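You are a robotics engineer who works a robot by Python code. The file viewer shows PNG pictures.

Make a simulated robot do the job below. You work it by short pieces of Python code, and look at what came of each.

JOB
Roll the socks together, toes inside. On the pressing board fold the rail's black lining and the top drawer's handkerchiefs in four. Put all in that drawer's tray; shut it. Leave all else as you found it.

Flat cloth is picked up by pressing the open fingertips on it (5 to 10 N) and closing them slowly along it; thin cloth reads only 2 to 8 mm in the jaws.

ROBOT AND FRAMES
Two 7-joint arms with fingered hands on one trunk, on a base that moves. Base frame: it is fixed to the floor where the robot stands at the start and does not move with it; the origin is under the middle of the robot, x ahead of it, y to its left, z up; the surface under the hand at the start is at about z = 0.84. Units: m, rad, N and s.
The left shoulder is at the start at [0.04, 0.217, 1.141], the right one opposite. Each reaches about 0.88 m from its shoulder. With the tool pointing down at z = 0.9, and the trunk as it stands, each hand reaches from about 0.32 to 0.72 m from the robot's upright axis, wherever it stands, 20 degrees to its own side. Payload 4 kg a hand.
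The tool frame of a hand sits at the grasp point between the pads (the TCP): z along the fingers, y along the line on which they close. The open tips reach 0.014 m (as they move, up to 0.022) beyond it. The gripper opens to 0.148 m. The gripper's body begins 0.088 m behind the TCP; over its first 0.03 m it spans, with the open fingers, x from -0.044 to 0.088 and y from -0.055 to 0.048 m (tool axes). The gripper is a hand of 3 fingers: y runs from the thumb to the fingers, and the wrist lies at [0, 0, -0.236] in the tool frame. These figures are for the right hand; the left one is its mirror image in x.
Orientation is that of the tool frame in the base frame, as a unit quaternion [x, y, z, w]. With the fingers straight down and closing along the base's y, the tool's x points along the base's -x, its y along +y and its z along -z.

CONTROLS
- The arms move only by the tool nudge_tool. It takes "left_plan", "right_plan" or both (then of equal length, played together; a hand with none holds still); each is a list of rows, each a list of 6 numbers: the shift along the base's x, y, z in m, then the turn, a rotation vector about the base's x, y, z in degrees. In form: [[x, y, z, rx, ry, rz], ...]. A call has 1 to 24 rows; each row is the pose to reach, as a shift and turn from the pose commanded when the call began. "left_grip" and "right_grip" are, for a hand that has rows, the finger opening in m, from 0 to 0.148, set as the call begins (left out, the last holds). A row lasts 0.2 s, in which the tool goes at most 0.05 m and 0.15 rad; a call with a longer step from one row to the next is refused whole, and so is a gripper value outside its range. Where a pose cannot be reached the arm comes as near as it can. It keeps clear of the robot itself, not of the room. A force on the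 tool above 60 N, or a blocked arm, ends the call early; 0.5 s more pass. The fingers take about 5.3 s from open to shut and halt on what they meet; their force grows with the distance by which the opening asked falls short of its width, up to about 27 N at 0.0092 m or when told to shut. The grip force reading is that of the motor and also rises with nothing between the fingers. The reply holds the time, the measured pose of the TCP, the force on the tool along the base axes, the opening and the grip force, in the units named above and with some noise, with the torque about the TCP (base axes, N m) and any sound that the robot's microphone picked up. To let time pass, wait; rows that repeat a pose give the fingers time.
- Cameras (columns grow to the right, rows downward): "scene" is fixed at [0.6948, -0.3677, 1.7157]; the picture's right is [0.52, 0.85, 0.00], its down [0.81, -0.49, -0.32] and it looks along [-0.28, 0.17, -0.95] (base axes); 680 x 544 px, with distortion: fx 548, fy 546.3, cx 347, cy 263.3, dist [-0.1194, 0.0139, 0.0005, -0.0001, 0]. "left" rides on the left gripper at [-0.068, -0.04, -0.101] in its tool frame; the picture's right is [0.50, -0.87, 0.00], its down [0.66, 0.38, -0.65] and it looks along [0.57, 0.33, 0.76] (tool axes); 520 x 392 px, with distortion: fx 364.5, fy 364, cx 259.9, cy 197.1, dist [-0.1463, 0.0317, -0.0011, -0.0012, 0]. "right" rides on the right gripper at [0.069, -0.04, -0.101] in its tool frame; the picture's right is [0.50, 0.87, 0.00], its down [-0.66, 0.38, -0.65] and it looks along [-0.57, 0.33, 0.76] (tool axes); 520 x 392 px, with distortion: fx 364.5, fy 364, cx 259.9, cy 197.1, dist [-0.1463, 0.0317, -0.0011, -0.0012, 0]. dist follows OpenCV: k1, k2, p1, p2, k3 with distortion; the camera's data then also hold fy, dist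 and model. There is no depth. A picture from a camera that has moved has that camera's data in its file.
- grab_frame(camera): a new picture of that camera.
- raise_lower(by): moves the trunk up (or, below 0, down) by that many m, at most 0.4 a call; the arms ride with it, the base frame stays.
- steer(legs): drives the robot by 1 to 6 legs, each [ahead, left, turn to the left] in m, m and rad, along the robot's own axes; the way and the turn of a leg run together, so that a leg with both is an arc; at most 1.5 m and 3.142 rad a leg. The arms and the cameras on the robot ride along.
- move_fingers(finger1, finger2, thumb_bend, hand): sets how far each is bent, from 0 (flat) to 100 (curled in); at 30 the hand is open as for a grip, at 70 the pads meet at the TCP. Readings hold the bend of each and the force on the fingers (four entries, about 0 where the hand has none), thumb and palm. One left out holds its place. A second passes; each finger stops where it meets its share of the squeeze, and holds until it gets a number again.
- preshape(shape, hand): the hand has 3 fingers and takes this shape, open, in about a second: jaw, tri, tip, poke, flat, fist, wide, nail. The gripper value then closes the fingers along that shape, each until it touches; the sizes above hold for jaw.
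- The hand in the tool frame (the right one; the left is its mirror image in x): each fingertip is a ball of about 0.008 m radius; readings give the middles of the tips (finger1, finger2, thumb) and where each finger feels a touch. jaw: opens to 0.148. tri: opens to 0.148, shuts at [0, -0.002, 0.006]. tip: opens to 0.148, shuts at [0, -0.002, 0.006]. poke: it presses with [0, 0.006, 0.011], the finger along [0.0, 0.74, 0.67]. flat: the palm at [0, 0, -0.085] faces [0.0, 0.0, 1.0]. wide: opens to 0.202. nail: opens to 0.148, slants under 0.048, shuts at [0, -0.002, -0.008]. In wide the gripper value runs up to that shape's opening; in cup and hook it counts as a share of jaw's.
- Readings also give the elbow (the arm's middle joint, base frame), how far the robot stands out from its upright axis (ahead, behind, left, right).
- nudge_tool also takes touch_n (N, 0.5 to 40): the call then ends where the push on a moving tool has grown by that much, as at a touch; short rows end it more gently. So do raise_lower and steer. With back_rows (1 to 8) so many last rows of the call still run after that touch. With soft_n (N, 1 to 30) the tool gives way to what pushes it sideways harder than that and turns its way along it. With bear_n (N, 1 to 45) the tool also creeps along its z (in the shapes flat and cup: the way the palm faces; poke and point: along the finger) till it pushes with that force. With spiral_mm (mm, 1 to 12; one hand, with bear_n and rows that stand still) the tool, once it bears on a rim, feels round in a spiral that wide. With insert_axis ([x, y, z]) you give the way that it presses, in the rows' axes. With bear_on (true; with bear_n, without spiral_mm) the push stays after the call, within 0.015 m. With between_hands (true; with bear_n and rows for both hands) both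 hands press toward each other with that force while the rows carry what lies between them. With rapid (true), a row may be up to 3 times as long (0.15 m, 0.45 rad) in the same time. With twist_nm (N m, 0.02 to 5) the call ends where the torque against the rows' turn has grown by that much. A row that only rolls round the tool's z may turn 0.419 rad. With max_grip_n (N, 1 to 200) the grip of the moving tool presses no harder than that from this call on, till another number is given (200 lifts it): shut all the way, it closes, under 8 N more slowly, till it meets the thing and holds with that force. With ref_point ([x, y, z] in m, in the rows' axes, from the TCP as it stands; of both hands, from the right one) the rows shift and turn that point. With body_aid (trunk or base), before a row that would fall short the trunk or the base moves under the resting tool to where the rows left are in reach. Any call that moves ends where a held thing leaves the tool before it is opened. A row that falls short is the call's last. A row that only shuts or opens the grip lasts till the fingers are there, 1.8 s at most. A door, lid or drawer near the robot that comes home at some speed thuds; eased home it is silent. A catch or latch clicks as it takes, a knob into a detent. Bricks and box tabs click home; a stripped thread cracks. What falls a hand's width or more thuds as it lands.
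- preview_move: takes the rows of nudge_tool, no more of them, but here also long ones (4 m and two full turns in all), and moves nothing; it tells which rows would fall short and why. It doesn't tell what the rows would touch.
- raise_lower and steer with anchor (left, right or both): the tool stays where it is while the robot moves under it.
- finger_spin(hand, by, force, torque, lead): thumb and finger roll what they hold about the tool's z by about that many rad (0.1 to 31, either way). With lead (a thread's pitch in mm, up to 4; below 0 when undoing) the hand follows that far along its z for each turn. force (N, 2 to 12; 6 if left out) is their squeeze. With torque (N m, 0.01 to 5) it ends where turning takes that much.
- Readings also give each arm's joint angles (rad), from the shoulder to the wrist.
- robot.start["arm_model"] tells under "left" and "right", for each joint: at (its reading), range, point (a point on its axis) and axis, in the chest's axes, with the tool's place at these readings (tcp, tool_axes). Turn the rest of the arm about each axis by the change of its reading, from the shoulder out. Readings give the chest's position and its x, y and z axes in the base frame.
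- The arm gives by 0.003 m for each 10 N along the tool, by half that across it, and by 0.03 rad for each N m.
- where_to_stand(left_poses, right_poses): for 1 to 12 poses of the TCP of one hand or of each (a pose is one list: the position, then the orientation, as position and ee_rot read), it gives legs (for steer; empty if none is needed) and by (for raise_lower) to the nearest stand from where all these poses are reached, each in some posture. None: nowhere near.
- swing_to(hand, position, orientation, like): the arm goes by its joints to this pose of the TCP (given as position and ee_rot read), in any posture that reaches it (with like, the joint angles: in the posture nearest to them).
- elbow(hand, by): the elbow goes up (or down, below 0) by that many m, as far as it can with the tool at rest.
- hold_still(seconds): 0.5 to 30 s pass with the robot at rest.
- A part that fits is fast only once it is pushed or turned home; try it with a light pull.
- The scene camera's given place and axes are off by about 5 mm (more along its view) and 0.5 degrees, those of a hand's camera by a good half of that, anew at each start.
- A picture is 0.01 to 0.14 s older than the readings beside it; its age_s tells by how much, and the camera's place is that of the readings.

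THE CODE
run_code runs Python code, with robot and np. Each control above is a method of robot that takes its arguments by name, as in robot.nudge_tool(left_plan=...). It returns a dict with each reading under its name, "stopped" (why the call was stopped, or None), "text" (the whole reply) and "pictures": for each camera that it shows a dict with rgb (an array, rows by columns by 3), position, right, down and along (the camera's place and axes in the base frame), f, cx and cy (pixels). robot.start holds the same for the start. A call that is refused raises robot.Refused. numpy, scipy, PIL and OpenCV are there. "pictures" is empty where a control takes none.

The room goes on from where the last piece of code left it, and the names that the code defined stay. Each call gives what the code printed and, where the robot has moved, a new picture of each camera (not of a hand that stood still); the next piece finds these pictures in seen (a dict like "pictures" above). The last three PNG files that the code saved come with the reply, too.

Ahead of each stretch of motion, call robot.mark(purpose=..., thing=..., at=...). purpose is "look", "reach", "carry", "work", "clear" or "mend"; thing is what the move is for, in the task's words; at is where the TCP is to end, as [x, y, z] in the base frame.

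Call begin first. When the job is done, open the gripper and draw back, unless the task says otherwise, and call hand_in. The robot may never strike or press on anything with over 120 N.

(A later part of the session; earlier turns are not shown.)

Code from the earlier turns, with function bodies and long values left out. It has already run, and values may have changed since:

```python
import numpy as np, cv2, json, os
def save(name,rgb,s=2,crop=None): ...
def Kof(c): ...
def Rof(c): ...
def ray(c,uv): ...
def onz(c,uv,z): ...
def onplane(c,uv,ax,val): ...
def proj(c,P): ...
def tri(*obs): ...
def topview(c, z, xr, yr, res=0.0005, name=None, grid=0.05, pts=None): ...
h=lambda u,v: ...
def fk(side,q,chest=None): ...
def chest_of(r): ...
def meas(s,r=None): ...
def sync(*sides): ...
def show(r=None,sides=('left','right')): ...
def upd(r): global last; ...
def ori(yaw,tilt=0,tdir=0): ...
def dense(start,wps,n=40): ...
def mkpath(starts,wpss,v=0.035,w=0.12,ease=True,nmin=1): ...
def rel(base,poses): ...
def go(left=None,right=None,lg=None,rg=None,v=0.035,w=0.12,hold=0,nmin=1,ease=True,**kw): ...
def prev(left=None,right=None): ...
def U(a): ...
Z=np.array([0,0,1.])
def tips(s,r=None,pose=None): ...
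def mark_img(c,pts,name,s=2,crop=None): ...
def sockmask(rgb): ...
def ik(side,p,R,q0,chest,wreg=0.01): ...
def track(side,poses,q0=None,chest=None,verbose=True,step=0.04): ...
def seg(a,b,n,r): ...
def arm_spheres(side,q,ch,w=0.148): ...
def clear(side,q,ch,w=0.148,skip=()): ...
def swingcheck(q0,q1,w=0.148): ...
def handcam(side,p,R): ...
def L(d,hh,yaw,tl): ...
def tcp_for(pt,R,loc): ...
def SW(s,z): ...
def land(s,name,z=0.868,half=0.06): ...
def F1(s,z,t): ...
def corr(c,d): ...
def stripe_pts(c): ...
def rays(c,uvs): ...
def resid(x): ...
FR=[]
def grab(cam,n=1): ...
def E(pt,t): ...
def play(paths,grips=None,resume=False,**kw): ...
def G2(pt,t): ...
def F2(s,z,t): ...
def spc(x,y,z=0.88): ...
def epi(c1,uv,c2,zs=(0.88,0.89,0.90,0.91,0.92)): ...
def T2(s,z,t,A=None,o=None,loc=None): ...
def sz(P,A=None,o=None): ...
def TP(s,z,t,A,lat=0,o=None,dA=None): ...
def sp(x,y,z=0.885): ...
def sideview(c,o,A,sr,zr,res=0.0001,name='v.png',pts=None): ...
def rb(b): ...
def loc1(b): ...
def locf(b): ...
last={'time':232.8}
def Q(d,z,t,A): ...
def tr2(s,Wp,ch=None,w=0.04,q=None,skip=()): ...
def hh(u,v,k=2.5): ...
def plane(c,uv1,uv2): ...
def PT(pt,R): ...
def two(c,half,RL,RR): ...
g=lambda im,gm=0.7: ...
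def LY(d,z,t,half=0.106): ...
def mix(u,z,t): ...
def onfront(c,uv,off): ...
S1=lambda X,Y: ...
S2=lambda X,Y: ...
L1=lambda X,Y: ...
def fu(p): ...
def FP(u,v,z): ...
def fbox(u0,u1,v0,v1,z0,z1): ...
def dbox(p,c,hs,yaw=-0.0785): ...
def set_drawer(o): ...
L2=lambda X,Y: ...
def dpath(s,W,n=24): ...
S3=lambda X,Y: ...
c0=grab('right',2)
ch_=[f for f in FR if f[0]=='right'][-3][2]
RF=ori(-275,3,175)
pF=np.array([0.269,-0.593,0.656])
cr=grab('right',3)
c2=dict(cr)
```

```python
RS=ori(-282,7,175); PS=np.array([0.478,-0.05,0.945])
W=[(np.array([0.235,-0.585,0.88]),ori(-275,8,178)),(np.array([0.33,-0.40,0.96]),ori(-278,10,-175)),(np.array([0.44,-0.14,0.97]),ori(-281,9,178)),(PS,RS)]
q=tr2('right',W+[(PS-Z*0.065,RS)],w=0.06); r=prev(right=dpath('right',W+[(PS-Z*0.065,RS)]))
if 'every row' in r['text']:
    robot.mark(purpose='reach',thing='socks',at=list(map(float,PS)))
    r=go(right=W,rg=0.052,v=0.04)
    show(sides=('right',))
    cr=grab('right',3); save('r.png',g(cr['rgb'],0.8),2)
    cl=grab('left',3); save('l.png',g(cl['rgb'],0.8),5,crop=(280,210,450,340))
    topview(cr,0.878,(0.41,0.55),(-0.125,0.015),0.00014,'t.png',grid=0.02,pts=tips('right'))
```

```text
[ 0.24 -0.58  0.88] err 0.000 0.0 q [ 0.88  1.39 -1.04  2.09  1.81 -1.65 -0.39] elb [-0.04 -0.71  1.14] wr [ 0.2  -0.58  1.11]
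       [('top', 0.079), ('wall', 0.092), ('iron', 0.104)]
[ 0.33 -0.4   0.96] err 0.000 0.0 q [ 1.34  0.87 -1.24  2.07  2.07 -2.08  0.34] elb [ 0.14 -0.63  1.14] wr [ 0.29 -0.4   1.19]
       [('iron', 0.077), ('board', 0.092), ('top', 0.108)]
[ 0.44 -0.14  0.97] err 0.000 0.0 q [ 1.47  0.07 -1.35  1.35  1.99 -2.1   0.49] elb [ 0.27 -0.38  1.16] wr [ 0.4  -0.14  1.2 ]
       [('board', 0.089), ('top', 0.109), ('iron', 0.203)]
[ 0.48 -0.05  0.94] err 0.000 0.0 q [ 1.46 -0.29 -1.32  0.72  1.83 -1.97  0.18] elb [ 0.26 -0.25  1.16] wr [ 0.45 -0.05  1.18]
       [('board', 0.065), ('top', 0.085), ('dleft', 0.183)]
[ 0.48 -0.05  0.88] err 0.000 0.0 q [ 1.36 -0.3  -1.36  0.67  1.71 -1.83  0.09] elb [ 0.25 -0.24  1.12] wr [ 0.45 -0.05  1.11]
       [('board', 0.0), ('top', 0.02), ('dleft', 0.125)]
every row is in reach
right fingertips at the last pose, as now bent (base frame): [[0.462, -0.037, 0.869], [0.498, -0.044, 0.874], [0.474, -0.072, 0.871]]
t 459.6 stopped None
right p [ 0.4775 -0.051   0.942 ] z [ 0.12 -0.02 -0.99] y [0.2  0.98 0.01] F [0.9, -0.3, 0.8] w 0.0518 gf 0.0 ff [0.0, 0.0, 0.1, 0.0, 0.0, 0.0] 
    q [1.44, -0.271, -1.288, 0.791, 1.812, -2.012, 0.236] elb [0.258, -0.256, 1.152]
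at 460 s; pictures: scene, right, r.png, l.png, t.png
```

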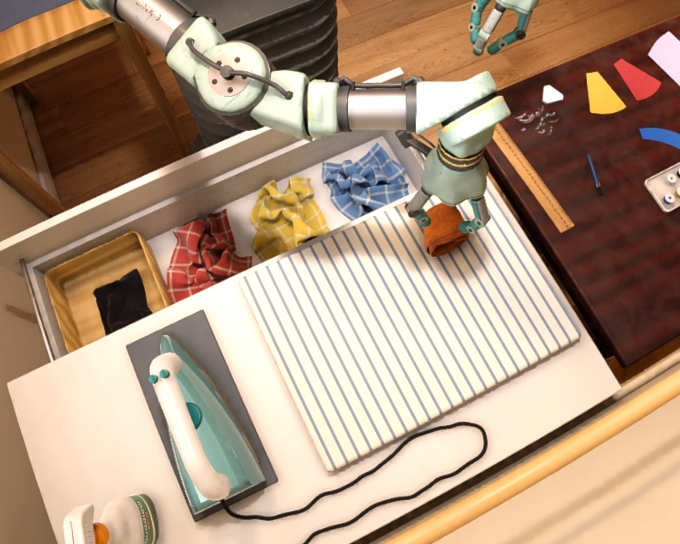

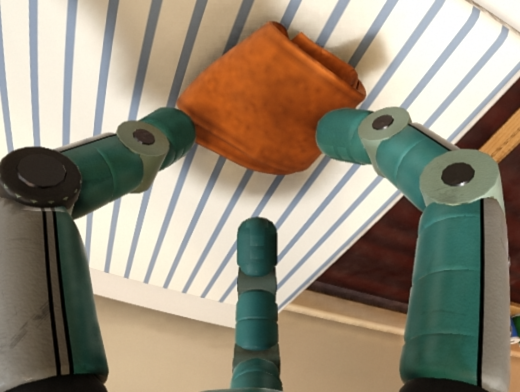

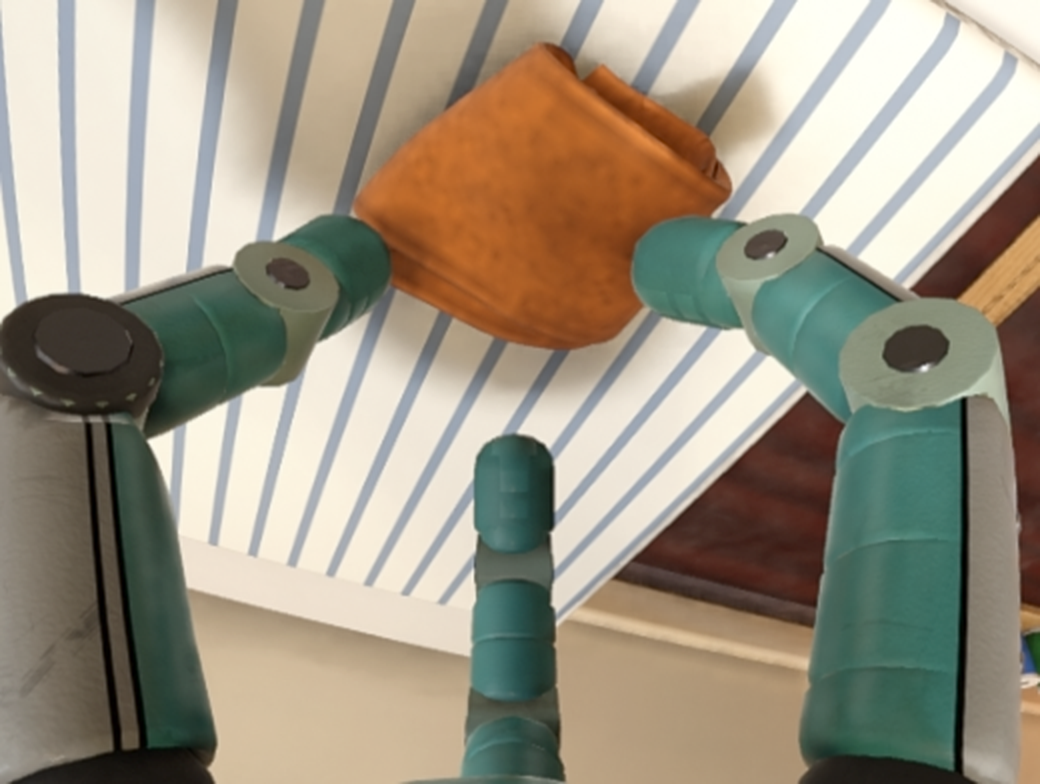

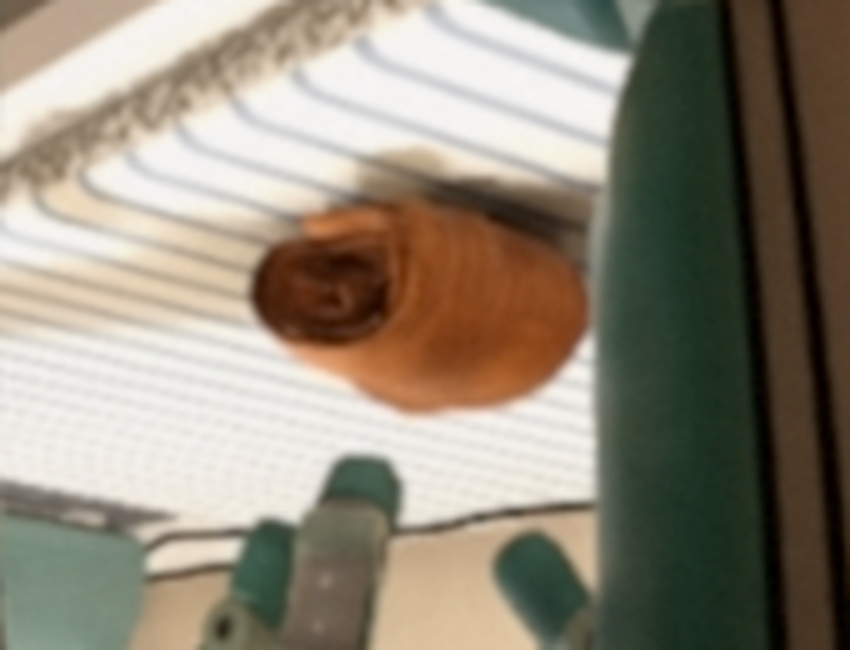

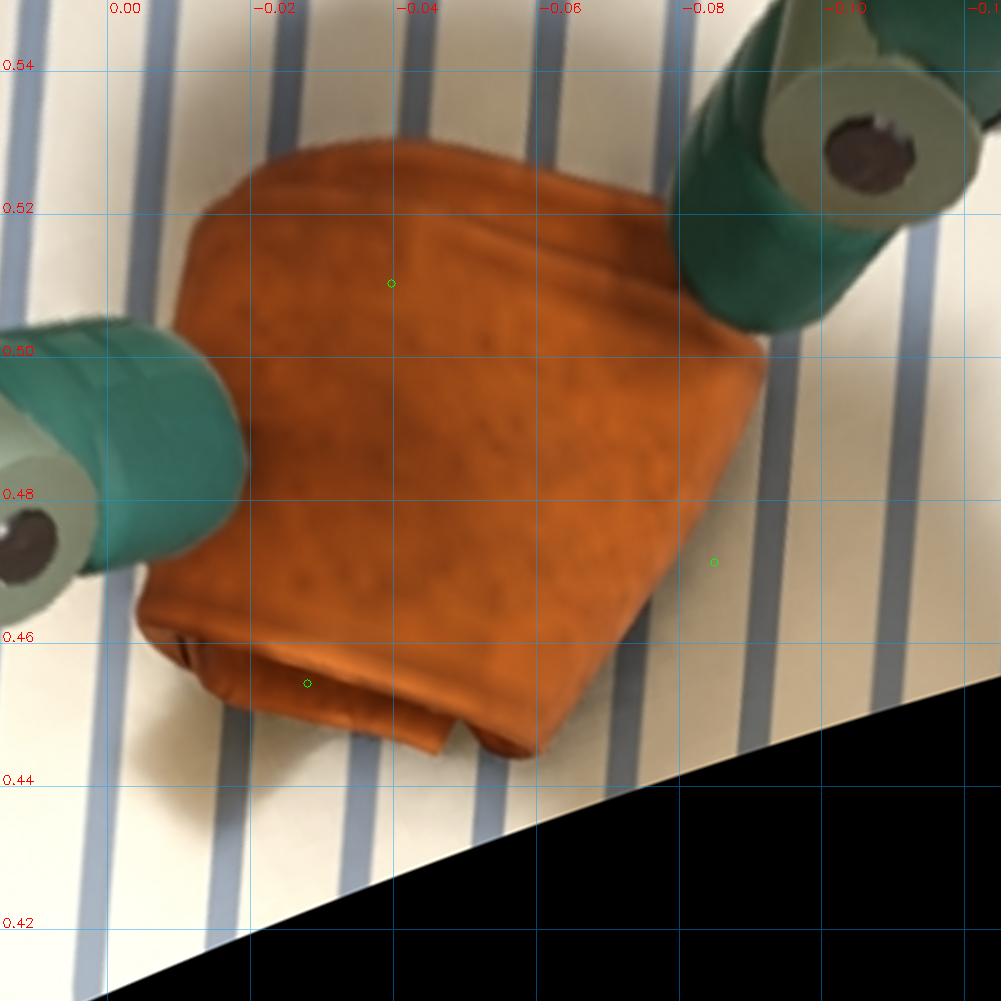

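```python
RS=ori(-282,9,-172); PS=np.array([0.481,-0.016,0.880])
r=prev(right=[(PS+Z*0.05,RS),(PS,RS)])
if 'every row' in r['text']:
    robot.mark(purpose='reach',thing='socks',at=list(map(float,PS)))
    for i in range(3):
        upd(robot.move_fingers(finger1=60,finger2=60,thumb_bend=34,hand='right')); print(last['right_bend'])
        if last['right_bend'][2]<37: break
    r=go(right=[(PS+Z*0.048,RS),(PS+Z*0.03,RS)],v=0.02)
    show(sides=('right',)); print(tips('right').round(4))
    cr=grab('right',3); save('r.png',g(cr['rgb'],0.8),2)
    topview(cr,0.878,(0.41,0.55),(-0.125,0.015),0.00014,'t.png',grid=0.02,pts=tips('right'))
```

```text
every row is in reach
right fingertips at the last pose, as now bent (base frame): [[0.457, 0.006, 0.868], [0.513, -0.006, 0.876], [0.474, -0.05, 0.87]]
[60.0, 60.0, 41.0]
[60.0, 60.0, 35.0]
t 463.7 stopped None
right p [ 0.4811 -0.0165  0.9071] z [ 0.16  0.01 -0.99] y [0.2  0.98 0.05] F [0.4, -0.1, 1.3] w 0.081 gf 0.0 ff [0.2, 0.1, 0.0, 0.1, 0.1, 0.1] 
    q [1.389, -0.367, -1.3, 0.648, 1.667, -1.841, 0.12] elb [0.245, -0.223, 1.137]
[[ 0.4622  0.0011  0.8991]
 [ 0.507  -0.0081  0.9055]
 [ 0.4655 -0.0948  0.8989]]
at 464 s; pictures: scene, right, r.png, t.png
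```

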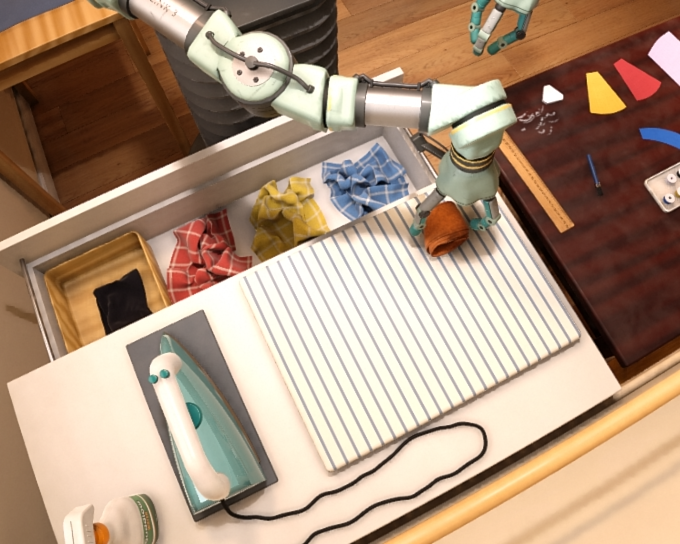

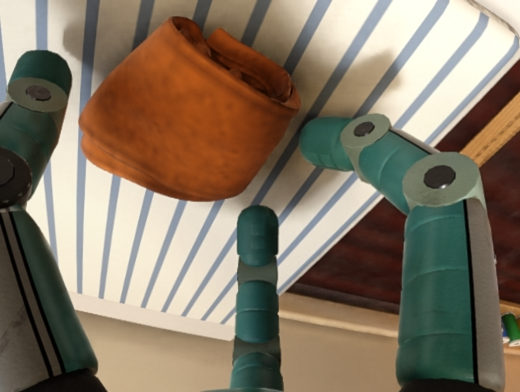

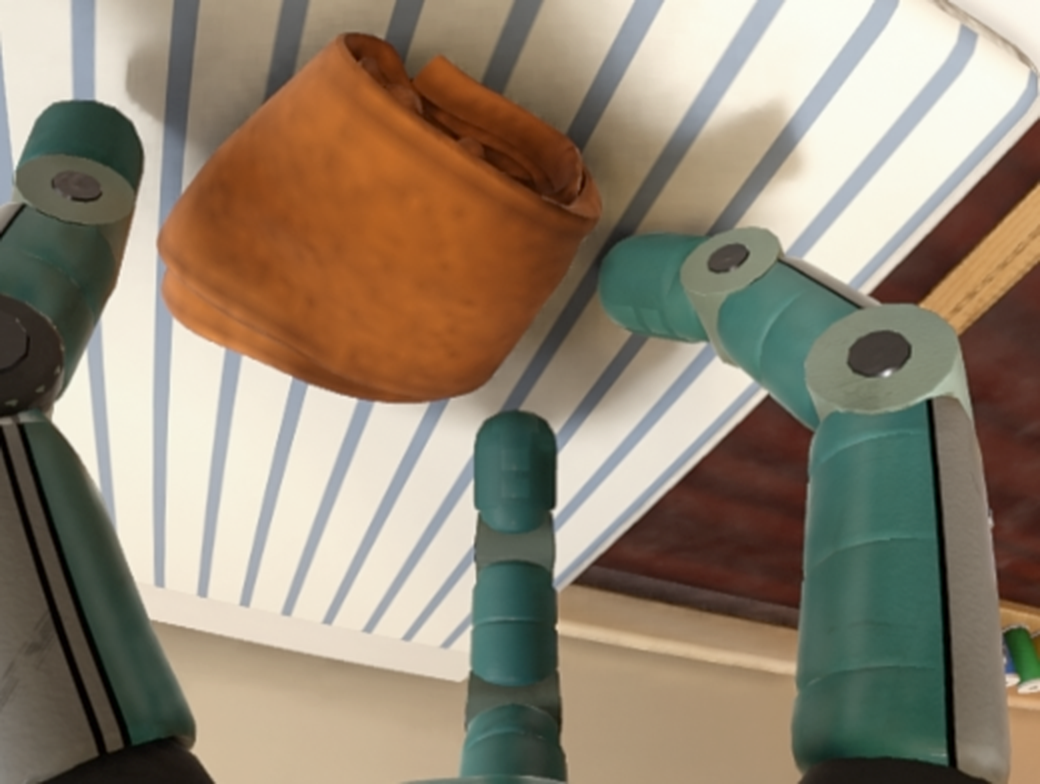

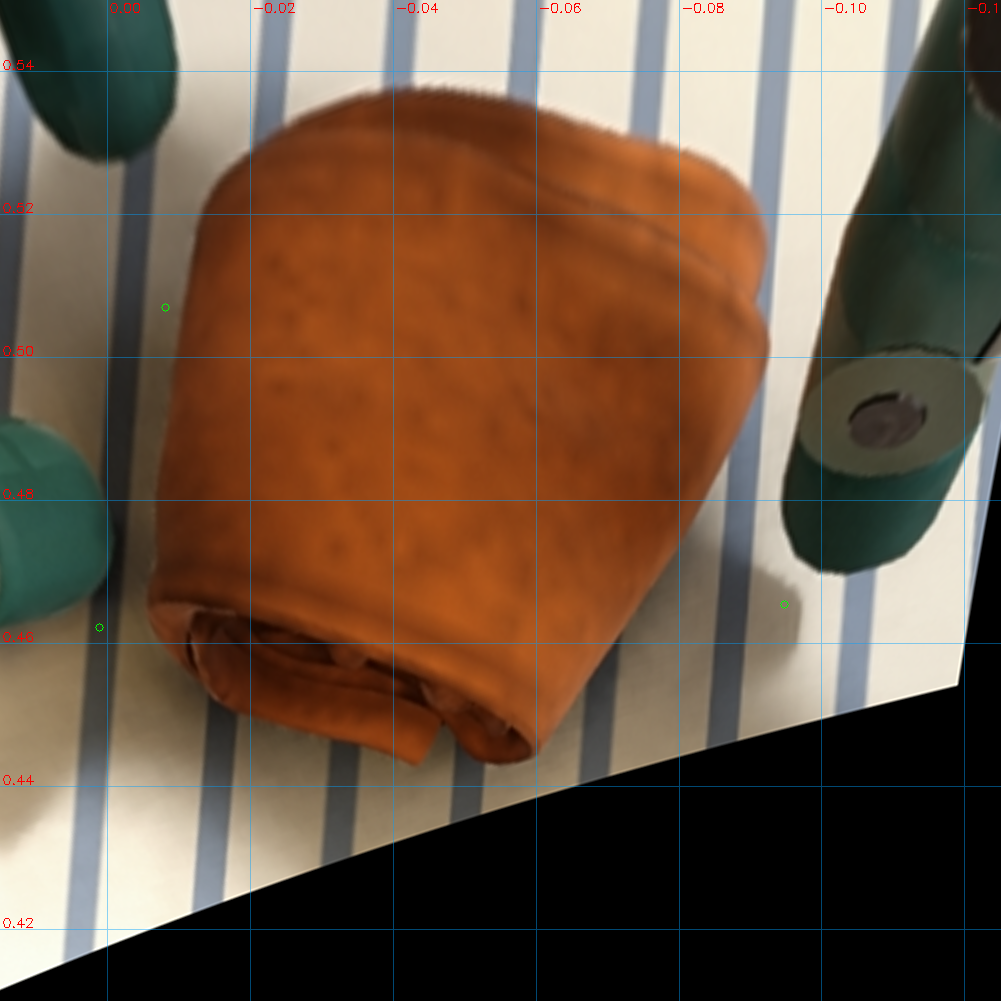

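```python
PS=np.array([0.4855,-0.0145,0.8805])
r=prev(right=[(PS+Z*0.015,RS),(PS,RS)])
if 'every row' not in r['text']:
    RS=ori(-282,11,-170); PS[2]+=0.0008; prev(right=[(PS+Z*0.015,RS),(PS,RS)])
r=go(right=[(PS+Z*0.02,RS),(PS+Z*0.002,RS)],v=0.008,touch_n=4)
show(sides=('right',)); print(tips('right').round(4))
for i in range(3):
    upd(robot.move_fingers(finger1=62,finger2=62,thumb_bend=53,hand='right')); print(last['right_bend'],last['right_finger forces'],last['right_grasp_force'])
    if last['right_bend'][2]>51: break
print(tips('right').round(4))
cr=grab('right',3); save('r0.png',g(cr['rgb'],0.8),2)
cl=grab('left',3); save('l.png',g(cl['rgb'],0.8),5,crop=(280,210,450,340))
```

```text
every row is in reach
right fingertips at the last pose, as now bent (base frame): [[0.466, 0.002, 0.869], [0.511, -0.007, 0.876], [0.469, -0.093, 0.869]]
t 465.5 stopped None
right p [ 0.485  -0.0151  0.8801] z [ 0.16  0.01 -0.99] y [0.2  0.98 0.05] F [0.6, -1.2, 2.6] w 0.0806 gf 0.2 ff [0.4, 0.0, 0.0, 0.1, 0.1, 0.0] 
    q [1.386, -0.396, -1.421, 0.548, 1.702, -1.707, 0.026] elb [0.24, -0.212, 1.133]
[[ 0.4661  0.0025  0.8721]
 [ 0.5109 -0.0067  0.8785]
 [ 0.4694 -0.0934  0.8719]]
[62.0, 62.0, 56.0] [0.2, 0.0, 0.0, 0.0, 0.0, 0.1] 0.9
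[[ 0.4699  0.0003  0.8708]
 [ 0.5081 -0.0075  0.8767]
 [ 0.4792 -0.0478  0.8709]]
at 467 s; pictures: scene, right, r0.png, l.png
```

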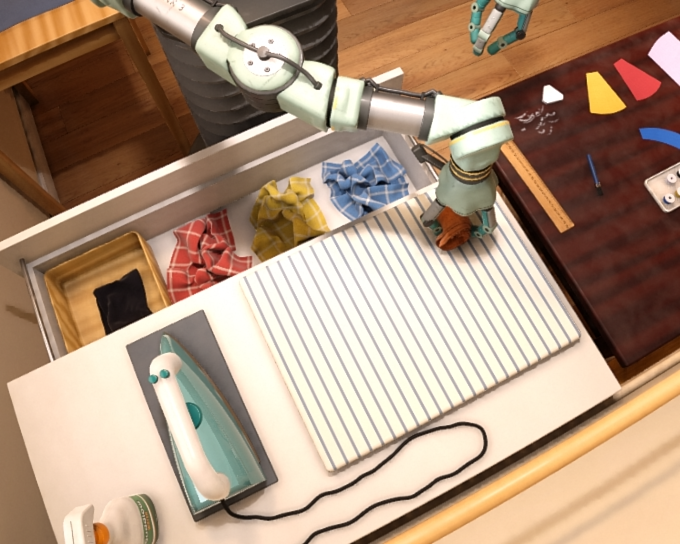

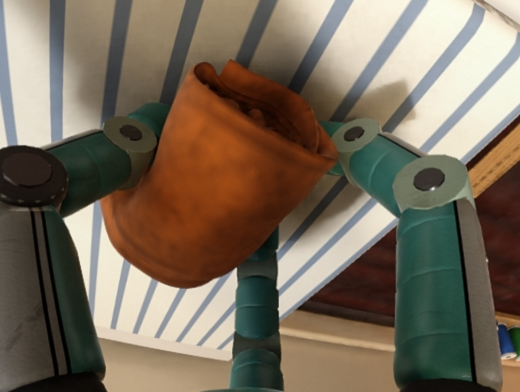

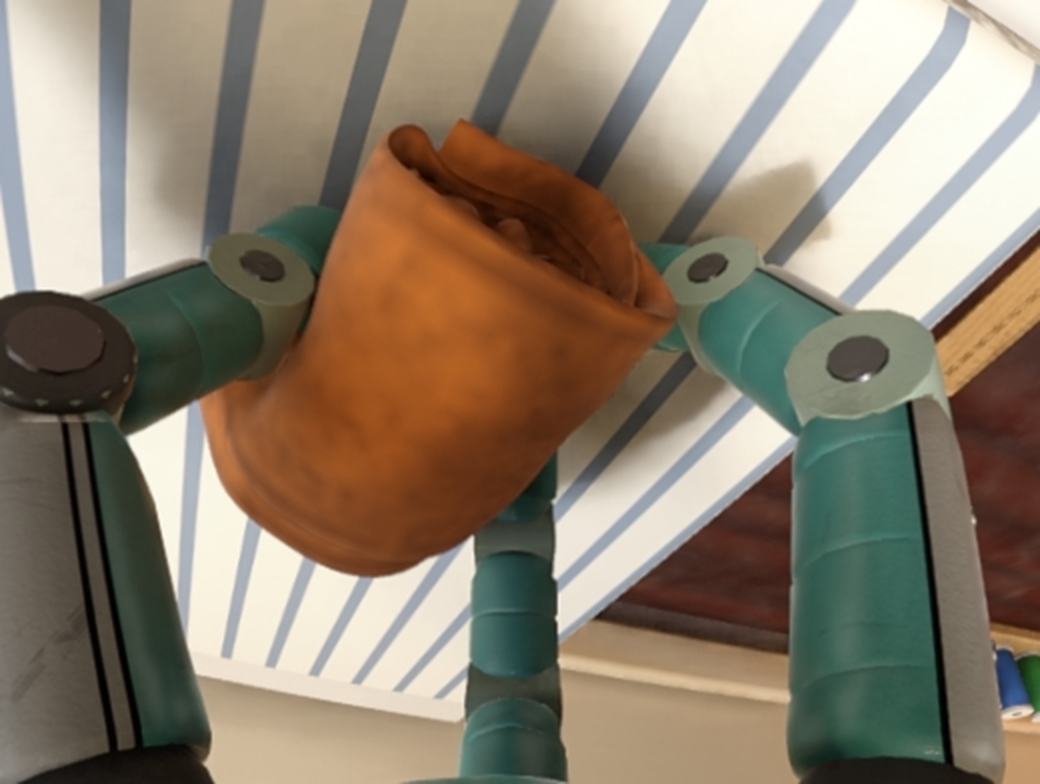

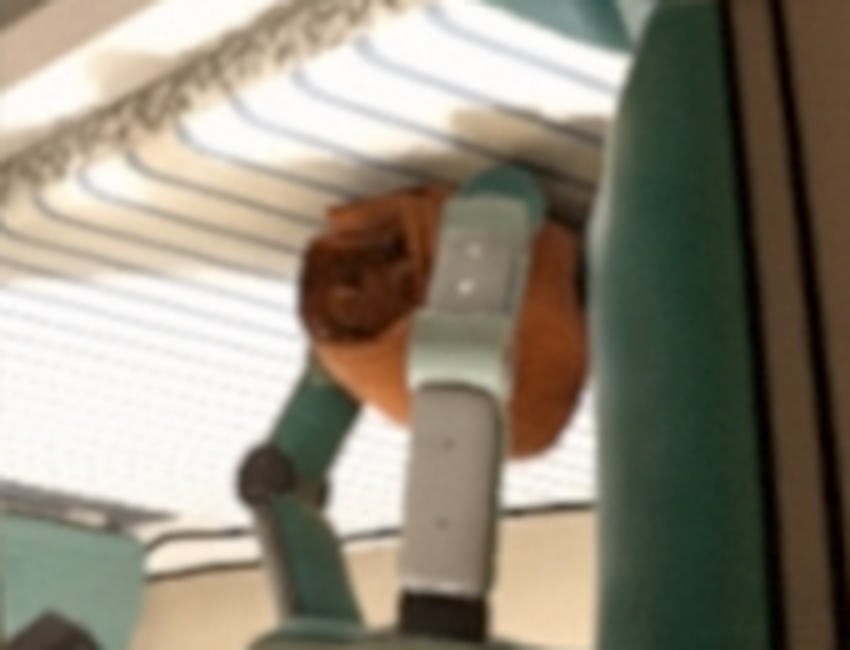

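```python
robot.mark(purpose='carry',thing='socks',at=list(map(float,FP(0.0,-0.735,0.66))))
r=go(right=[(PS+[-0.004,-0.003,0.03],RS),(PS+[-0.025,-0.035,0.07],ori(-278,10,-175))],v=0.012,resume=True)
show(sides=('right',)); print(last['right_bend'])
cr=grab('right',3); save('r0.png',g(cr['rgb'],0.8),2)
cl=grab('left',3); save('l.png',g(cl['rgb'],0.8),5,crop=(250,240,420,392))
```

```text
t 469.7 stopped None
right p [ 0.4589 -0.0499  0.9478] z [ 0.17  0.01 -0.98] y [0.14 0.99 0.04] F [0.5, -0.5, 0.4] w 0.0392 gf 0.0 ff [0.0, 0.1, 0.0, 0.0, 0.0, 0.0] 
    q [1.468, -0.168, -1.398, 1.054, 1.864, -1.939, 0.312] elb [0.267, -0.293, 1.157]
[62.0, 62.0, 53.0]
at 470 s; pictures: scene, right, r0.png, l.png
```

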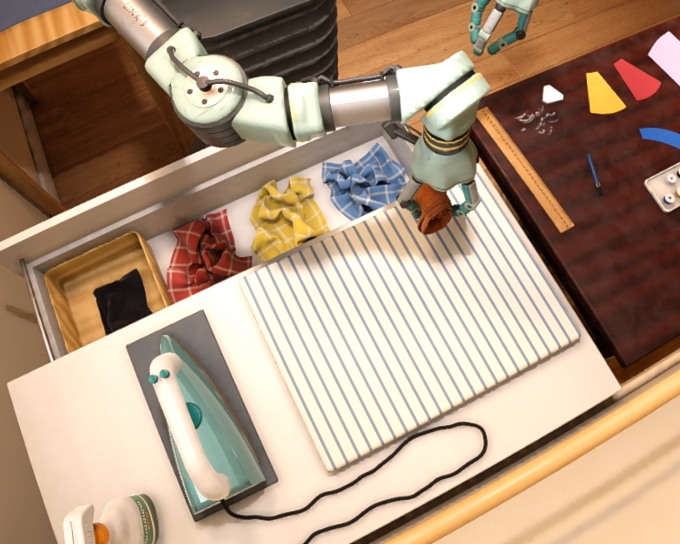

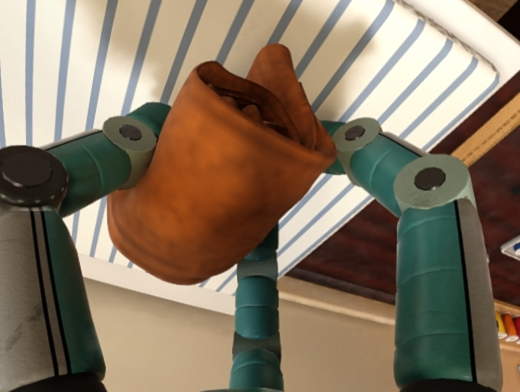

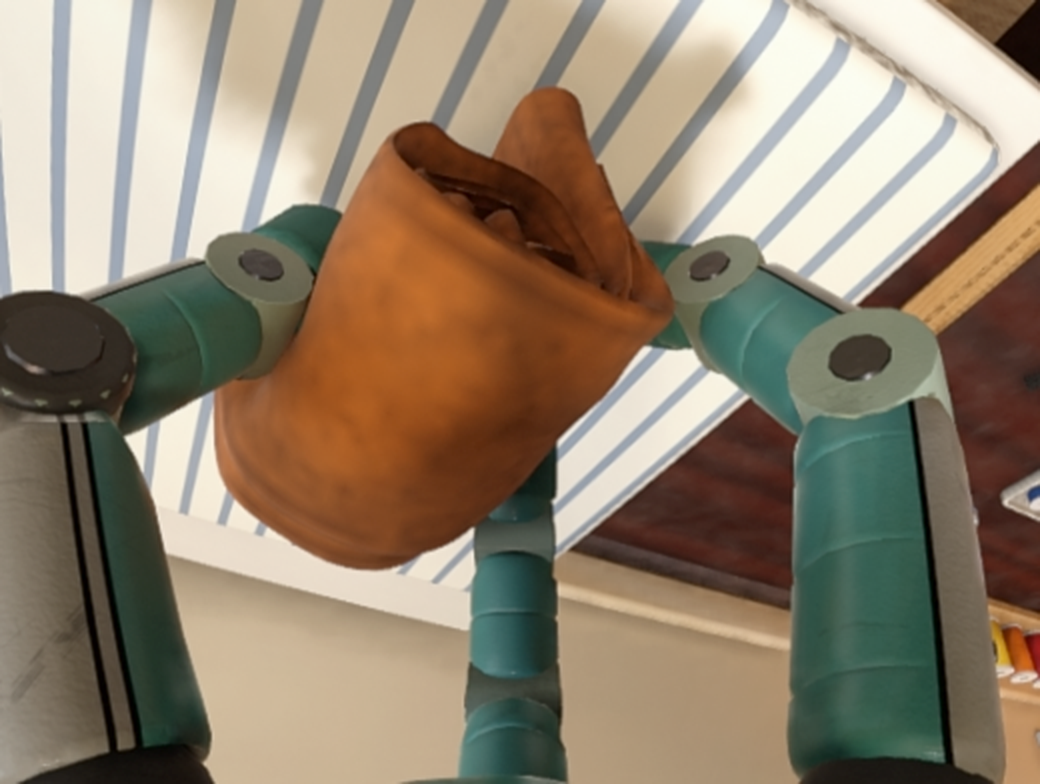

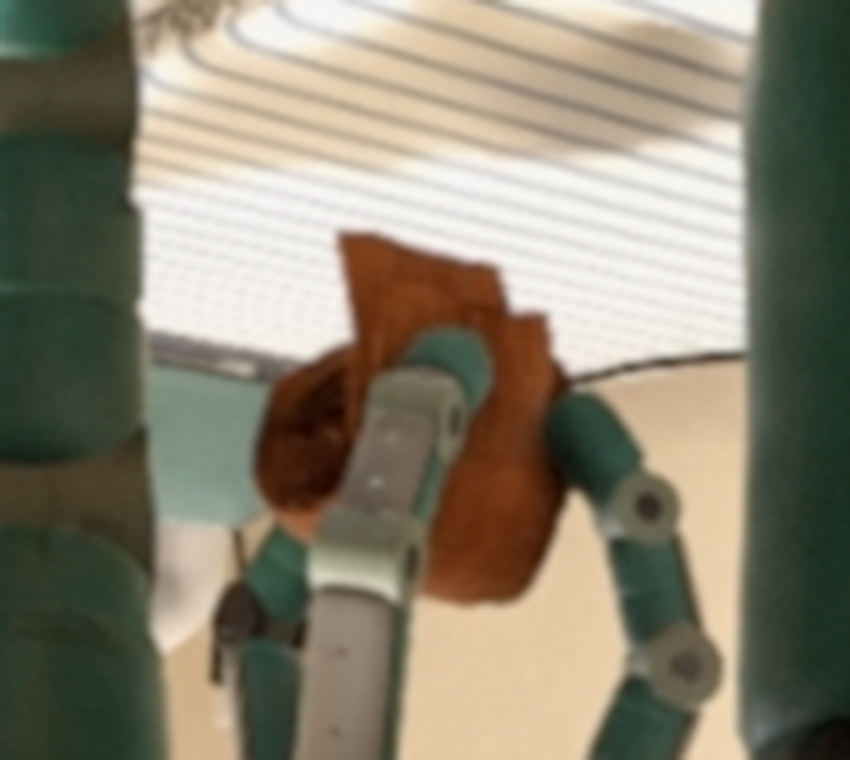

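```python
VS=-0.727; RK=ori(-184.5,31,175.5)
W=[(np.array([0.36,-0.25,0.97]),ori(-255,12,180)),(np.array([0.27,-0.50,0.93]),ori(-210,18,178)),(FP(-0.10,VS+0.01,0.84),ori(-188,26,175.5)),(FP(-0.068,VS,0.755),RK),(FP(-0.035,VS,0.715),RK)]
W2=[(FP(-0.002,VS,0.688),ori(-184.5,33,175.5)),(FP(-0.002,VS,0.672),ori(-184.5,32,175.5)),(FP(-0.018,VS,0.654),ori(-184.5,28,175.5))]
q=tr2('right',W+W2,w=0.064,skip=('dfloor',)); r=prev(right=dpath('right',W+W2))
if 'every row' in r['text']:
    r=go(right=W,v=0.026,w=0.10,resume=True)
    show(sides=('right',))
    cr=grab('right',3); save('r0.png',g(cr['rgb'],0.6),2)
    cl=grab('left',3); save('l.png',g(cl['rgb'],0.6),5,crop=(90,170,270,330))
```

```text
[ 0.36 -0.25  0.97] err 0.000 0.0 q [ 1.48  0.47 -1.41  1.96  2.02 -2.05  0.23] elb [ 0.23 -0.52  1.16] wr [ 0.31 -0.25  1.2 ]
       [('board', 0.097), ('top', 0.116), ('iron', 0.176)]
[ 0.27 -0.5   0.93] err 0.000 0.0 q [ 1.05  1.26 -1.09  2.3   1.74 -1.77 -1.15] elb [ 0.   -0.7   1.13] wr [ 0.2  -0.5   1.15]
       [('iron', 0.083), ('top', 0.097), ('wall', 0.109)]
[ 0.25 -0.61  0.84] err 0.000 0.0 q [ 0.73  1.53 -1.21  2.14  1.17 -0.99 -1.96] elb [-0.08 -0.72  1.16] wr [ 0.14 -0.6   1.05]
       [('top', 0.053), ('wall', 0.086), ('iron', 0.1)]
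[ 0.28 -0.62  0.76] err 0.000 0.0 q [ 0.6   1.37 -1.26  1.9   0.82 -0.74 -1.96] elb [-0.06 -0.71  1.11] wr [ 0.16 -0.61  0.96]
       [('top', 0.03), ('trayL', 0.053), ('dright', 0.06)]
[ 0.31 -0.62  0.72] err 0.000 0.0 q [ 0.62  1.23 -1.28  1.71  0.83 -0.69 -2.06] elb [-0.03 -0.69  1.08] wr [ 0.19 -0.61  0.92]
       [('top', 0.032), ('trayL', 0.037), ('trayR', 0.05)]
[ 0.34 -0.62  0.69] err 0.000 0.0 q [ 0.63  1.13 -1.29  1.54  0.81 -0.61 -2.12] elb [-0.   -0.68  1.05] wr [ 0.21 -0.61  0.89]
       [('top', 0.009), ('trayB', 0.019), ('trayL', 0.03)]
[ 0.34 -0.62  0.67] err 0.000 0.0 q [ 0.63  1.1  -1.31  1.49  0.82 -0.59 -2.15] elb [ 0.   -0.67  1.04] wr [ 0.22 -0.61  0.87]
       [('top', 0.017), ('trayB', 0.019), ('trayL', 0.03)]
[ 0.33 -0.62  0.65] err 0.000 0.0 q [ 0.64  1.08 -1.35  1.46  0.91 -0.61 -2.21] elb [ 0.01 -0.67  1.04] wr [ 0.22 -0.61  0.86]
       [('dright', 0.026), ('trayL', 0.03), ('trayB', 0.034)]
every row is in reach
right fingertips at the last pose, as now bent (base frame): [[0.317, -0.643, 0.64], [0.32, -0.604, 0.64], [0.363, -0.627, 0.665]]
t 478.0 stopped None
right p [ 0.3087 -0.6234  0.712 ] z [ 0.51 -0.04 -0.86] y [-0.85  0.06 -0.52] F [1.1, -0.2, 1.9] w 0.0392 gf 0.0 ff [0.1, 0.0, 0.0, 0.0, 0.0, 0.0] 
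    q [0.592, 1.237, -1.257, 1.724, 0.817, -0.7, -2.049] elb [-0.031, -0.696, 1.073]
at 478 s; pictures: scene, right, r0.png, l.png
```

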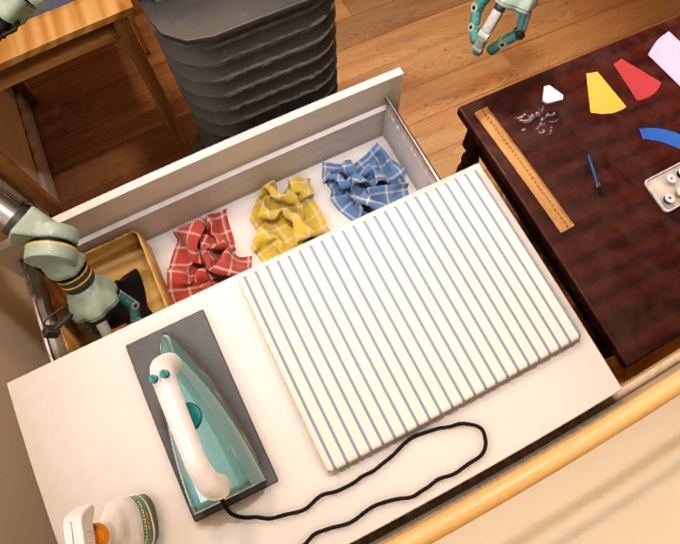

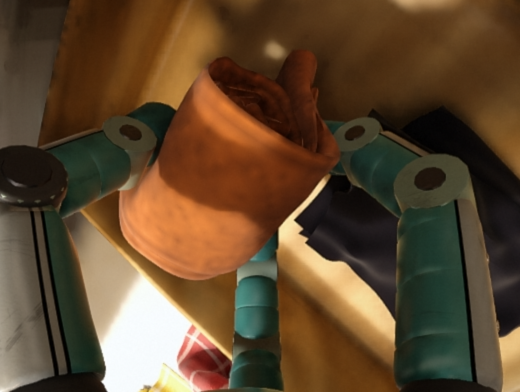

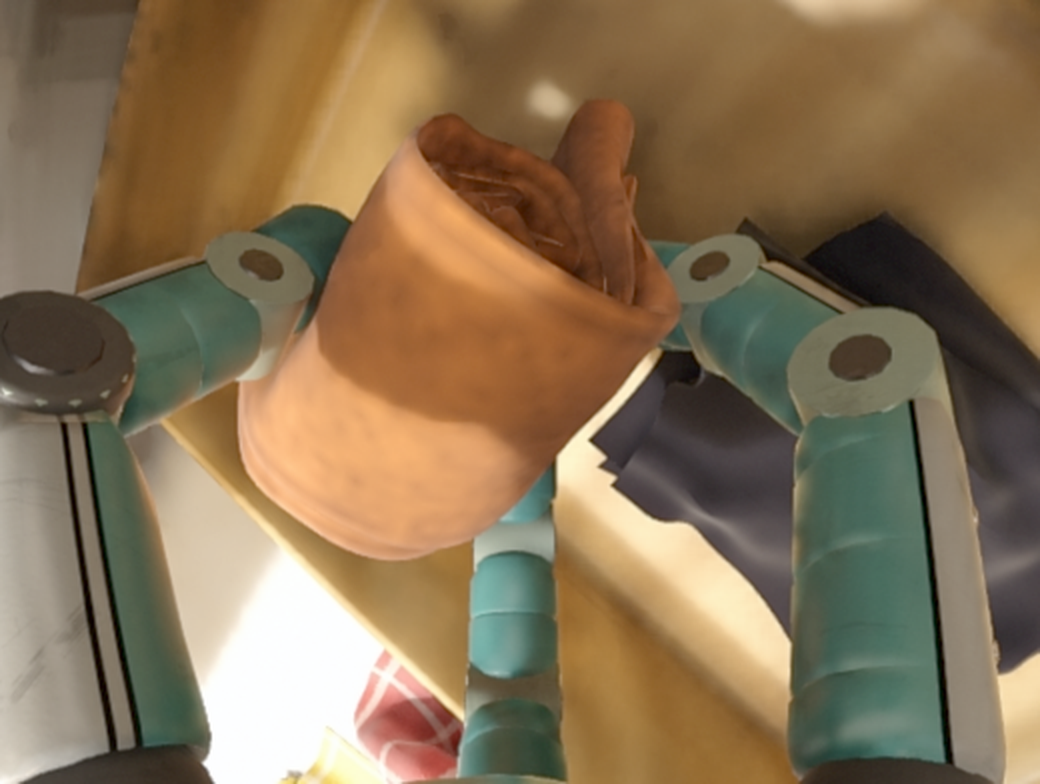

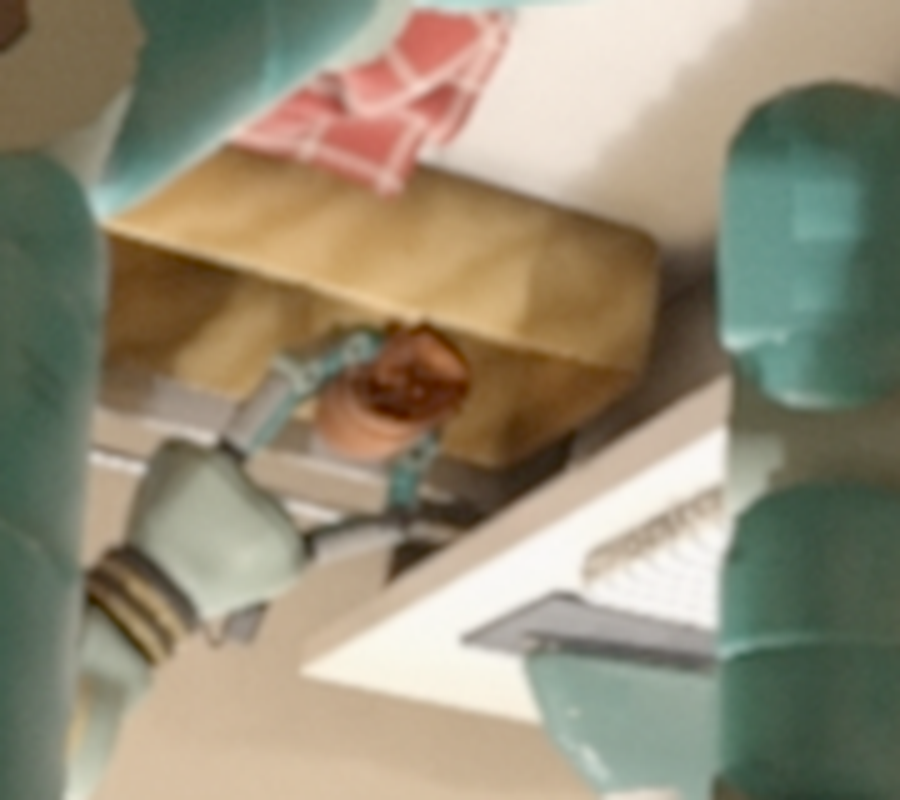

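```python
r=go(right=W2[:2]+[(FP(-0.016,VS,0.658),ori(-184.5,28,175.5))],v=0.007,w=0.05,touch_n=5,resume=True)
show(sides=('right',)); print([fu(t) for t in tips('right')])
cr=grab('right',3); save('r0.png',g(cr['rgb'],0.6),2)
```

```text
t 482.6 stopped None
right p [ 0.3283 -0.6247  0.6552] z [ 0.47 -0.03 -0.88] y [-0.88  0.07 -0.47] F [1.2, -1.4, 2.2] w 0.0392 gf 0.1 ff [0.0, 0.1, 0.0, 0.0, 0.1, 0.1] 
    q [0.634, 1.093, -1.328, 1.482, 0.901, -0.625, -2.196] elb [0.002, -0.673, 1.037]
[array([-0.0238, -0.7484,  0.6439]), array([-0.0239, -0.7081,  0.6441]), array([ 0.0204, -0.7281,  0.6695])]
at 483 s; pictures: scene, right, r0.png
```

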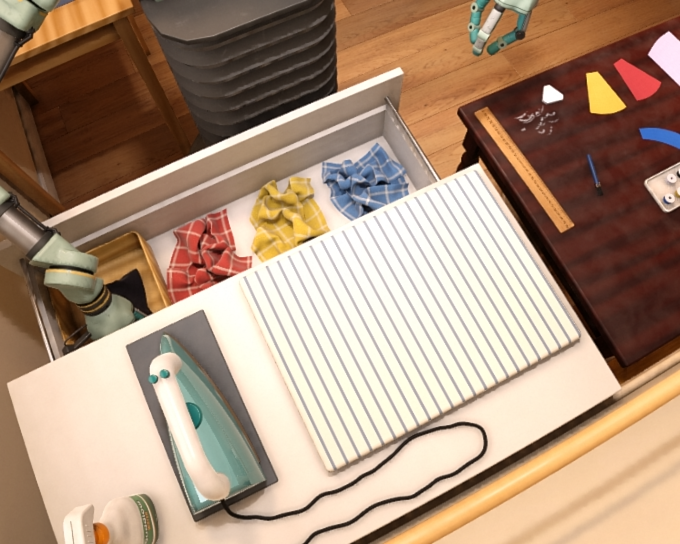

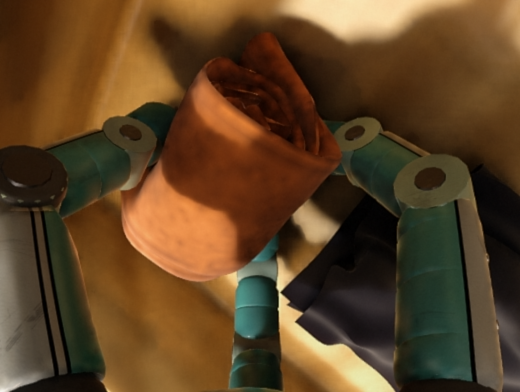

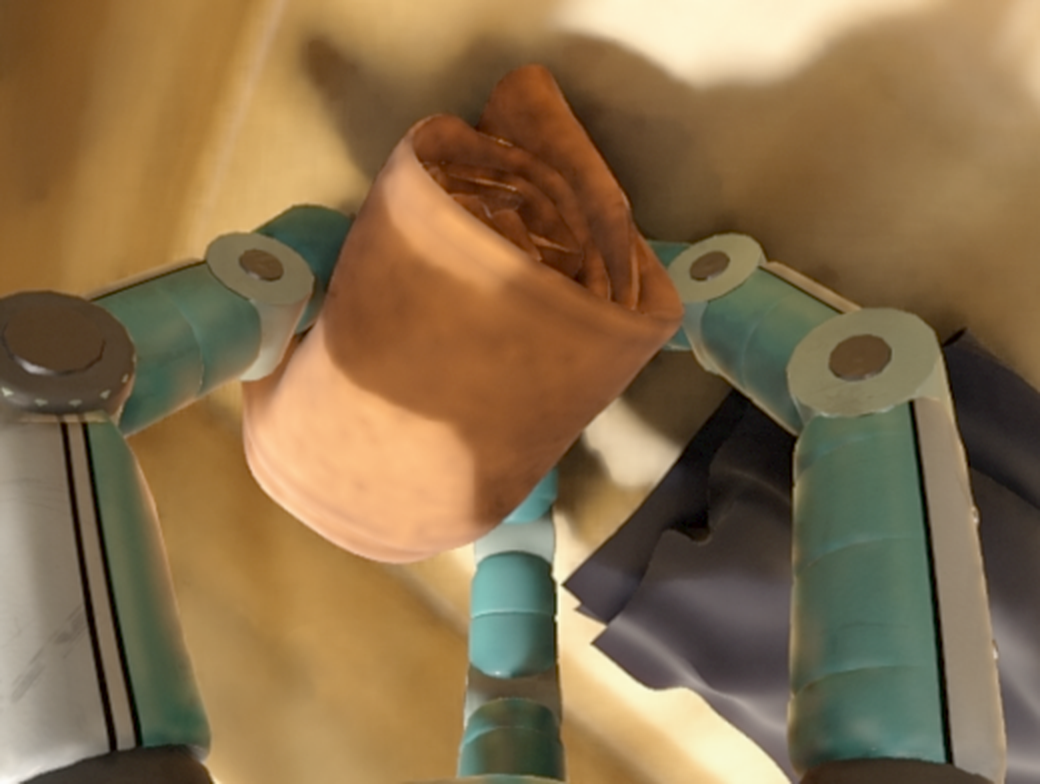

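```python
robot.mark(purpose='clear',thing='socks',at=list(map(float,FP(-0.11,VS,0.77))))
upd(robot.move_fingers(thumb_bend=42,hand='right')); print(last['right_bend'],[fu(t) for t in tips('right')])
cr=grab('right',2); save('r0.png',g(cr['rgb'],0.6),2)
RK=ori(-184.5,29,175.5)
r=go(right=[(FP(-0.027,VS,0.680),RK),(FP(-0.062,VS,0.715),RK),(FP(-0.095,VS,0.745),ori(-184.5,27,175.5))],v=0.012,resume=True)
show(sides=('right',)); print(last['right_bend'])
cr=grab('right',3); save('r.png',g(cr['rgb'],0.6),2)
```

```text
[62.0, 62.0, 43.0] [array([-0.0239, -0.7479,  0.6436]), array([-0.024 , -0.7076,  0.6438]), array([ 0.0384, -0.7279,  0.6773])]
off by right 0.0955
STOP: stopped in row 3 (right hand): the held thing left the tool; the commanded pose is now the measured one
t 486.8 stopped None
right p [ 0.2509 -0.6176  0.7449] z [ 0.45 -0.04 -0.89] y [-0.89  0.07 -0.46] F [0.8, -0.3, 1.8] w 0.059 gf 0.0 ff [0.0, 0.0, 0.0, 0.0, 0.0, 0.0] 
    q [0.579, 1.391, -1.281, 1.95, 0.852, -0.789, -1.957] elb [-0.063, -0.712, 1.115]
[62.0, 62.0, 43.0]
at 487 s; pictures: scene, right, r0.png, r.png
```

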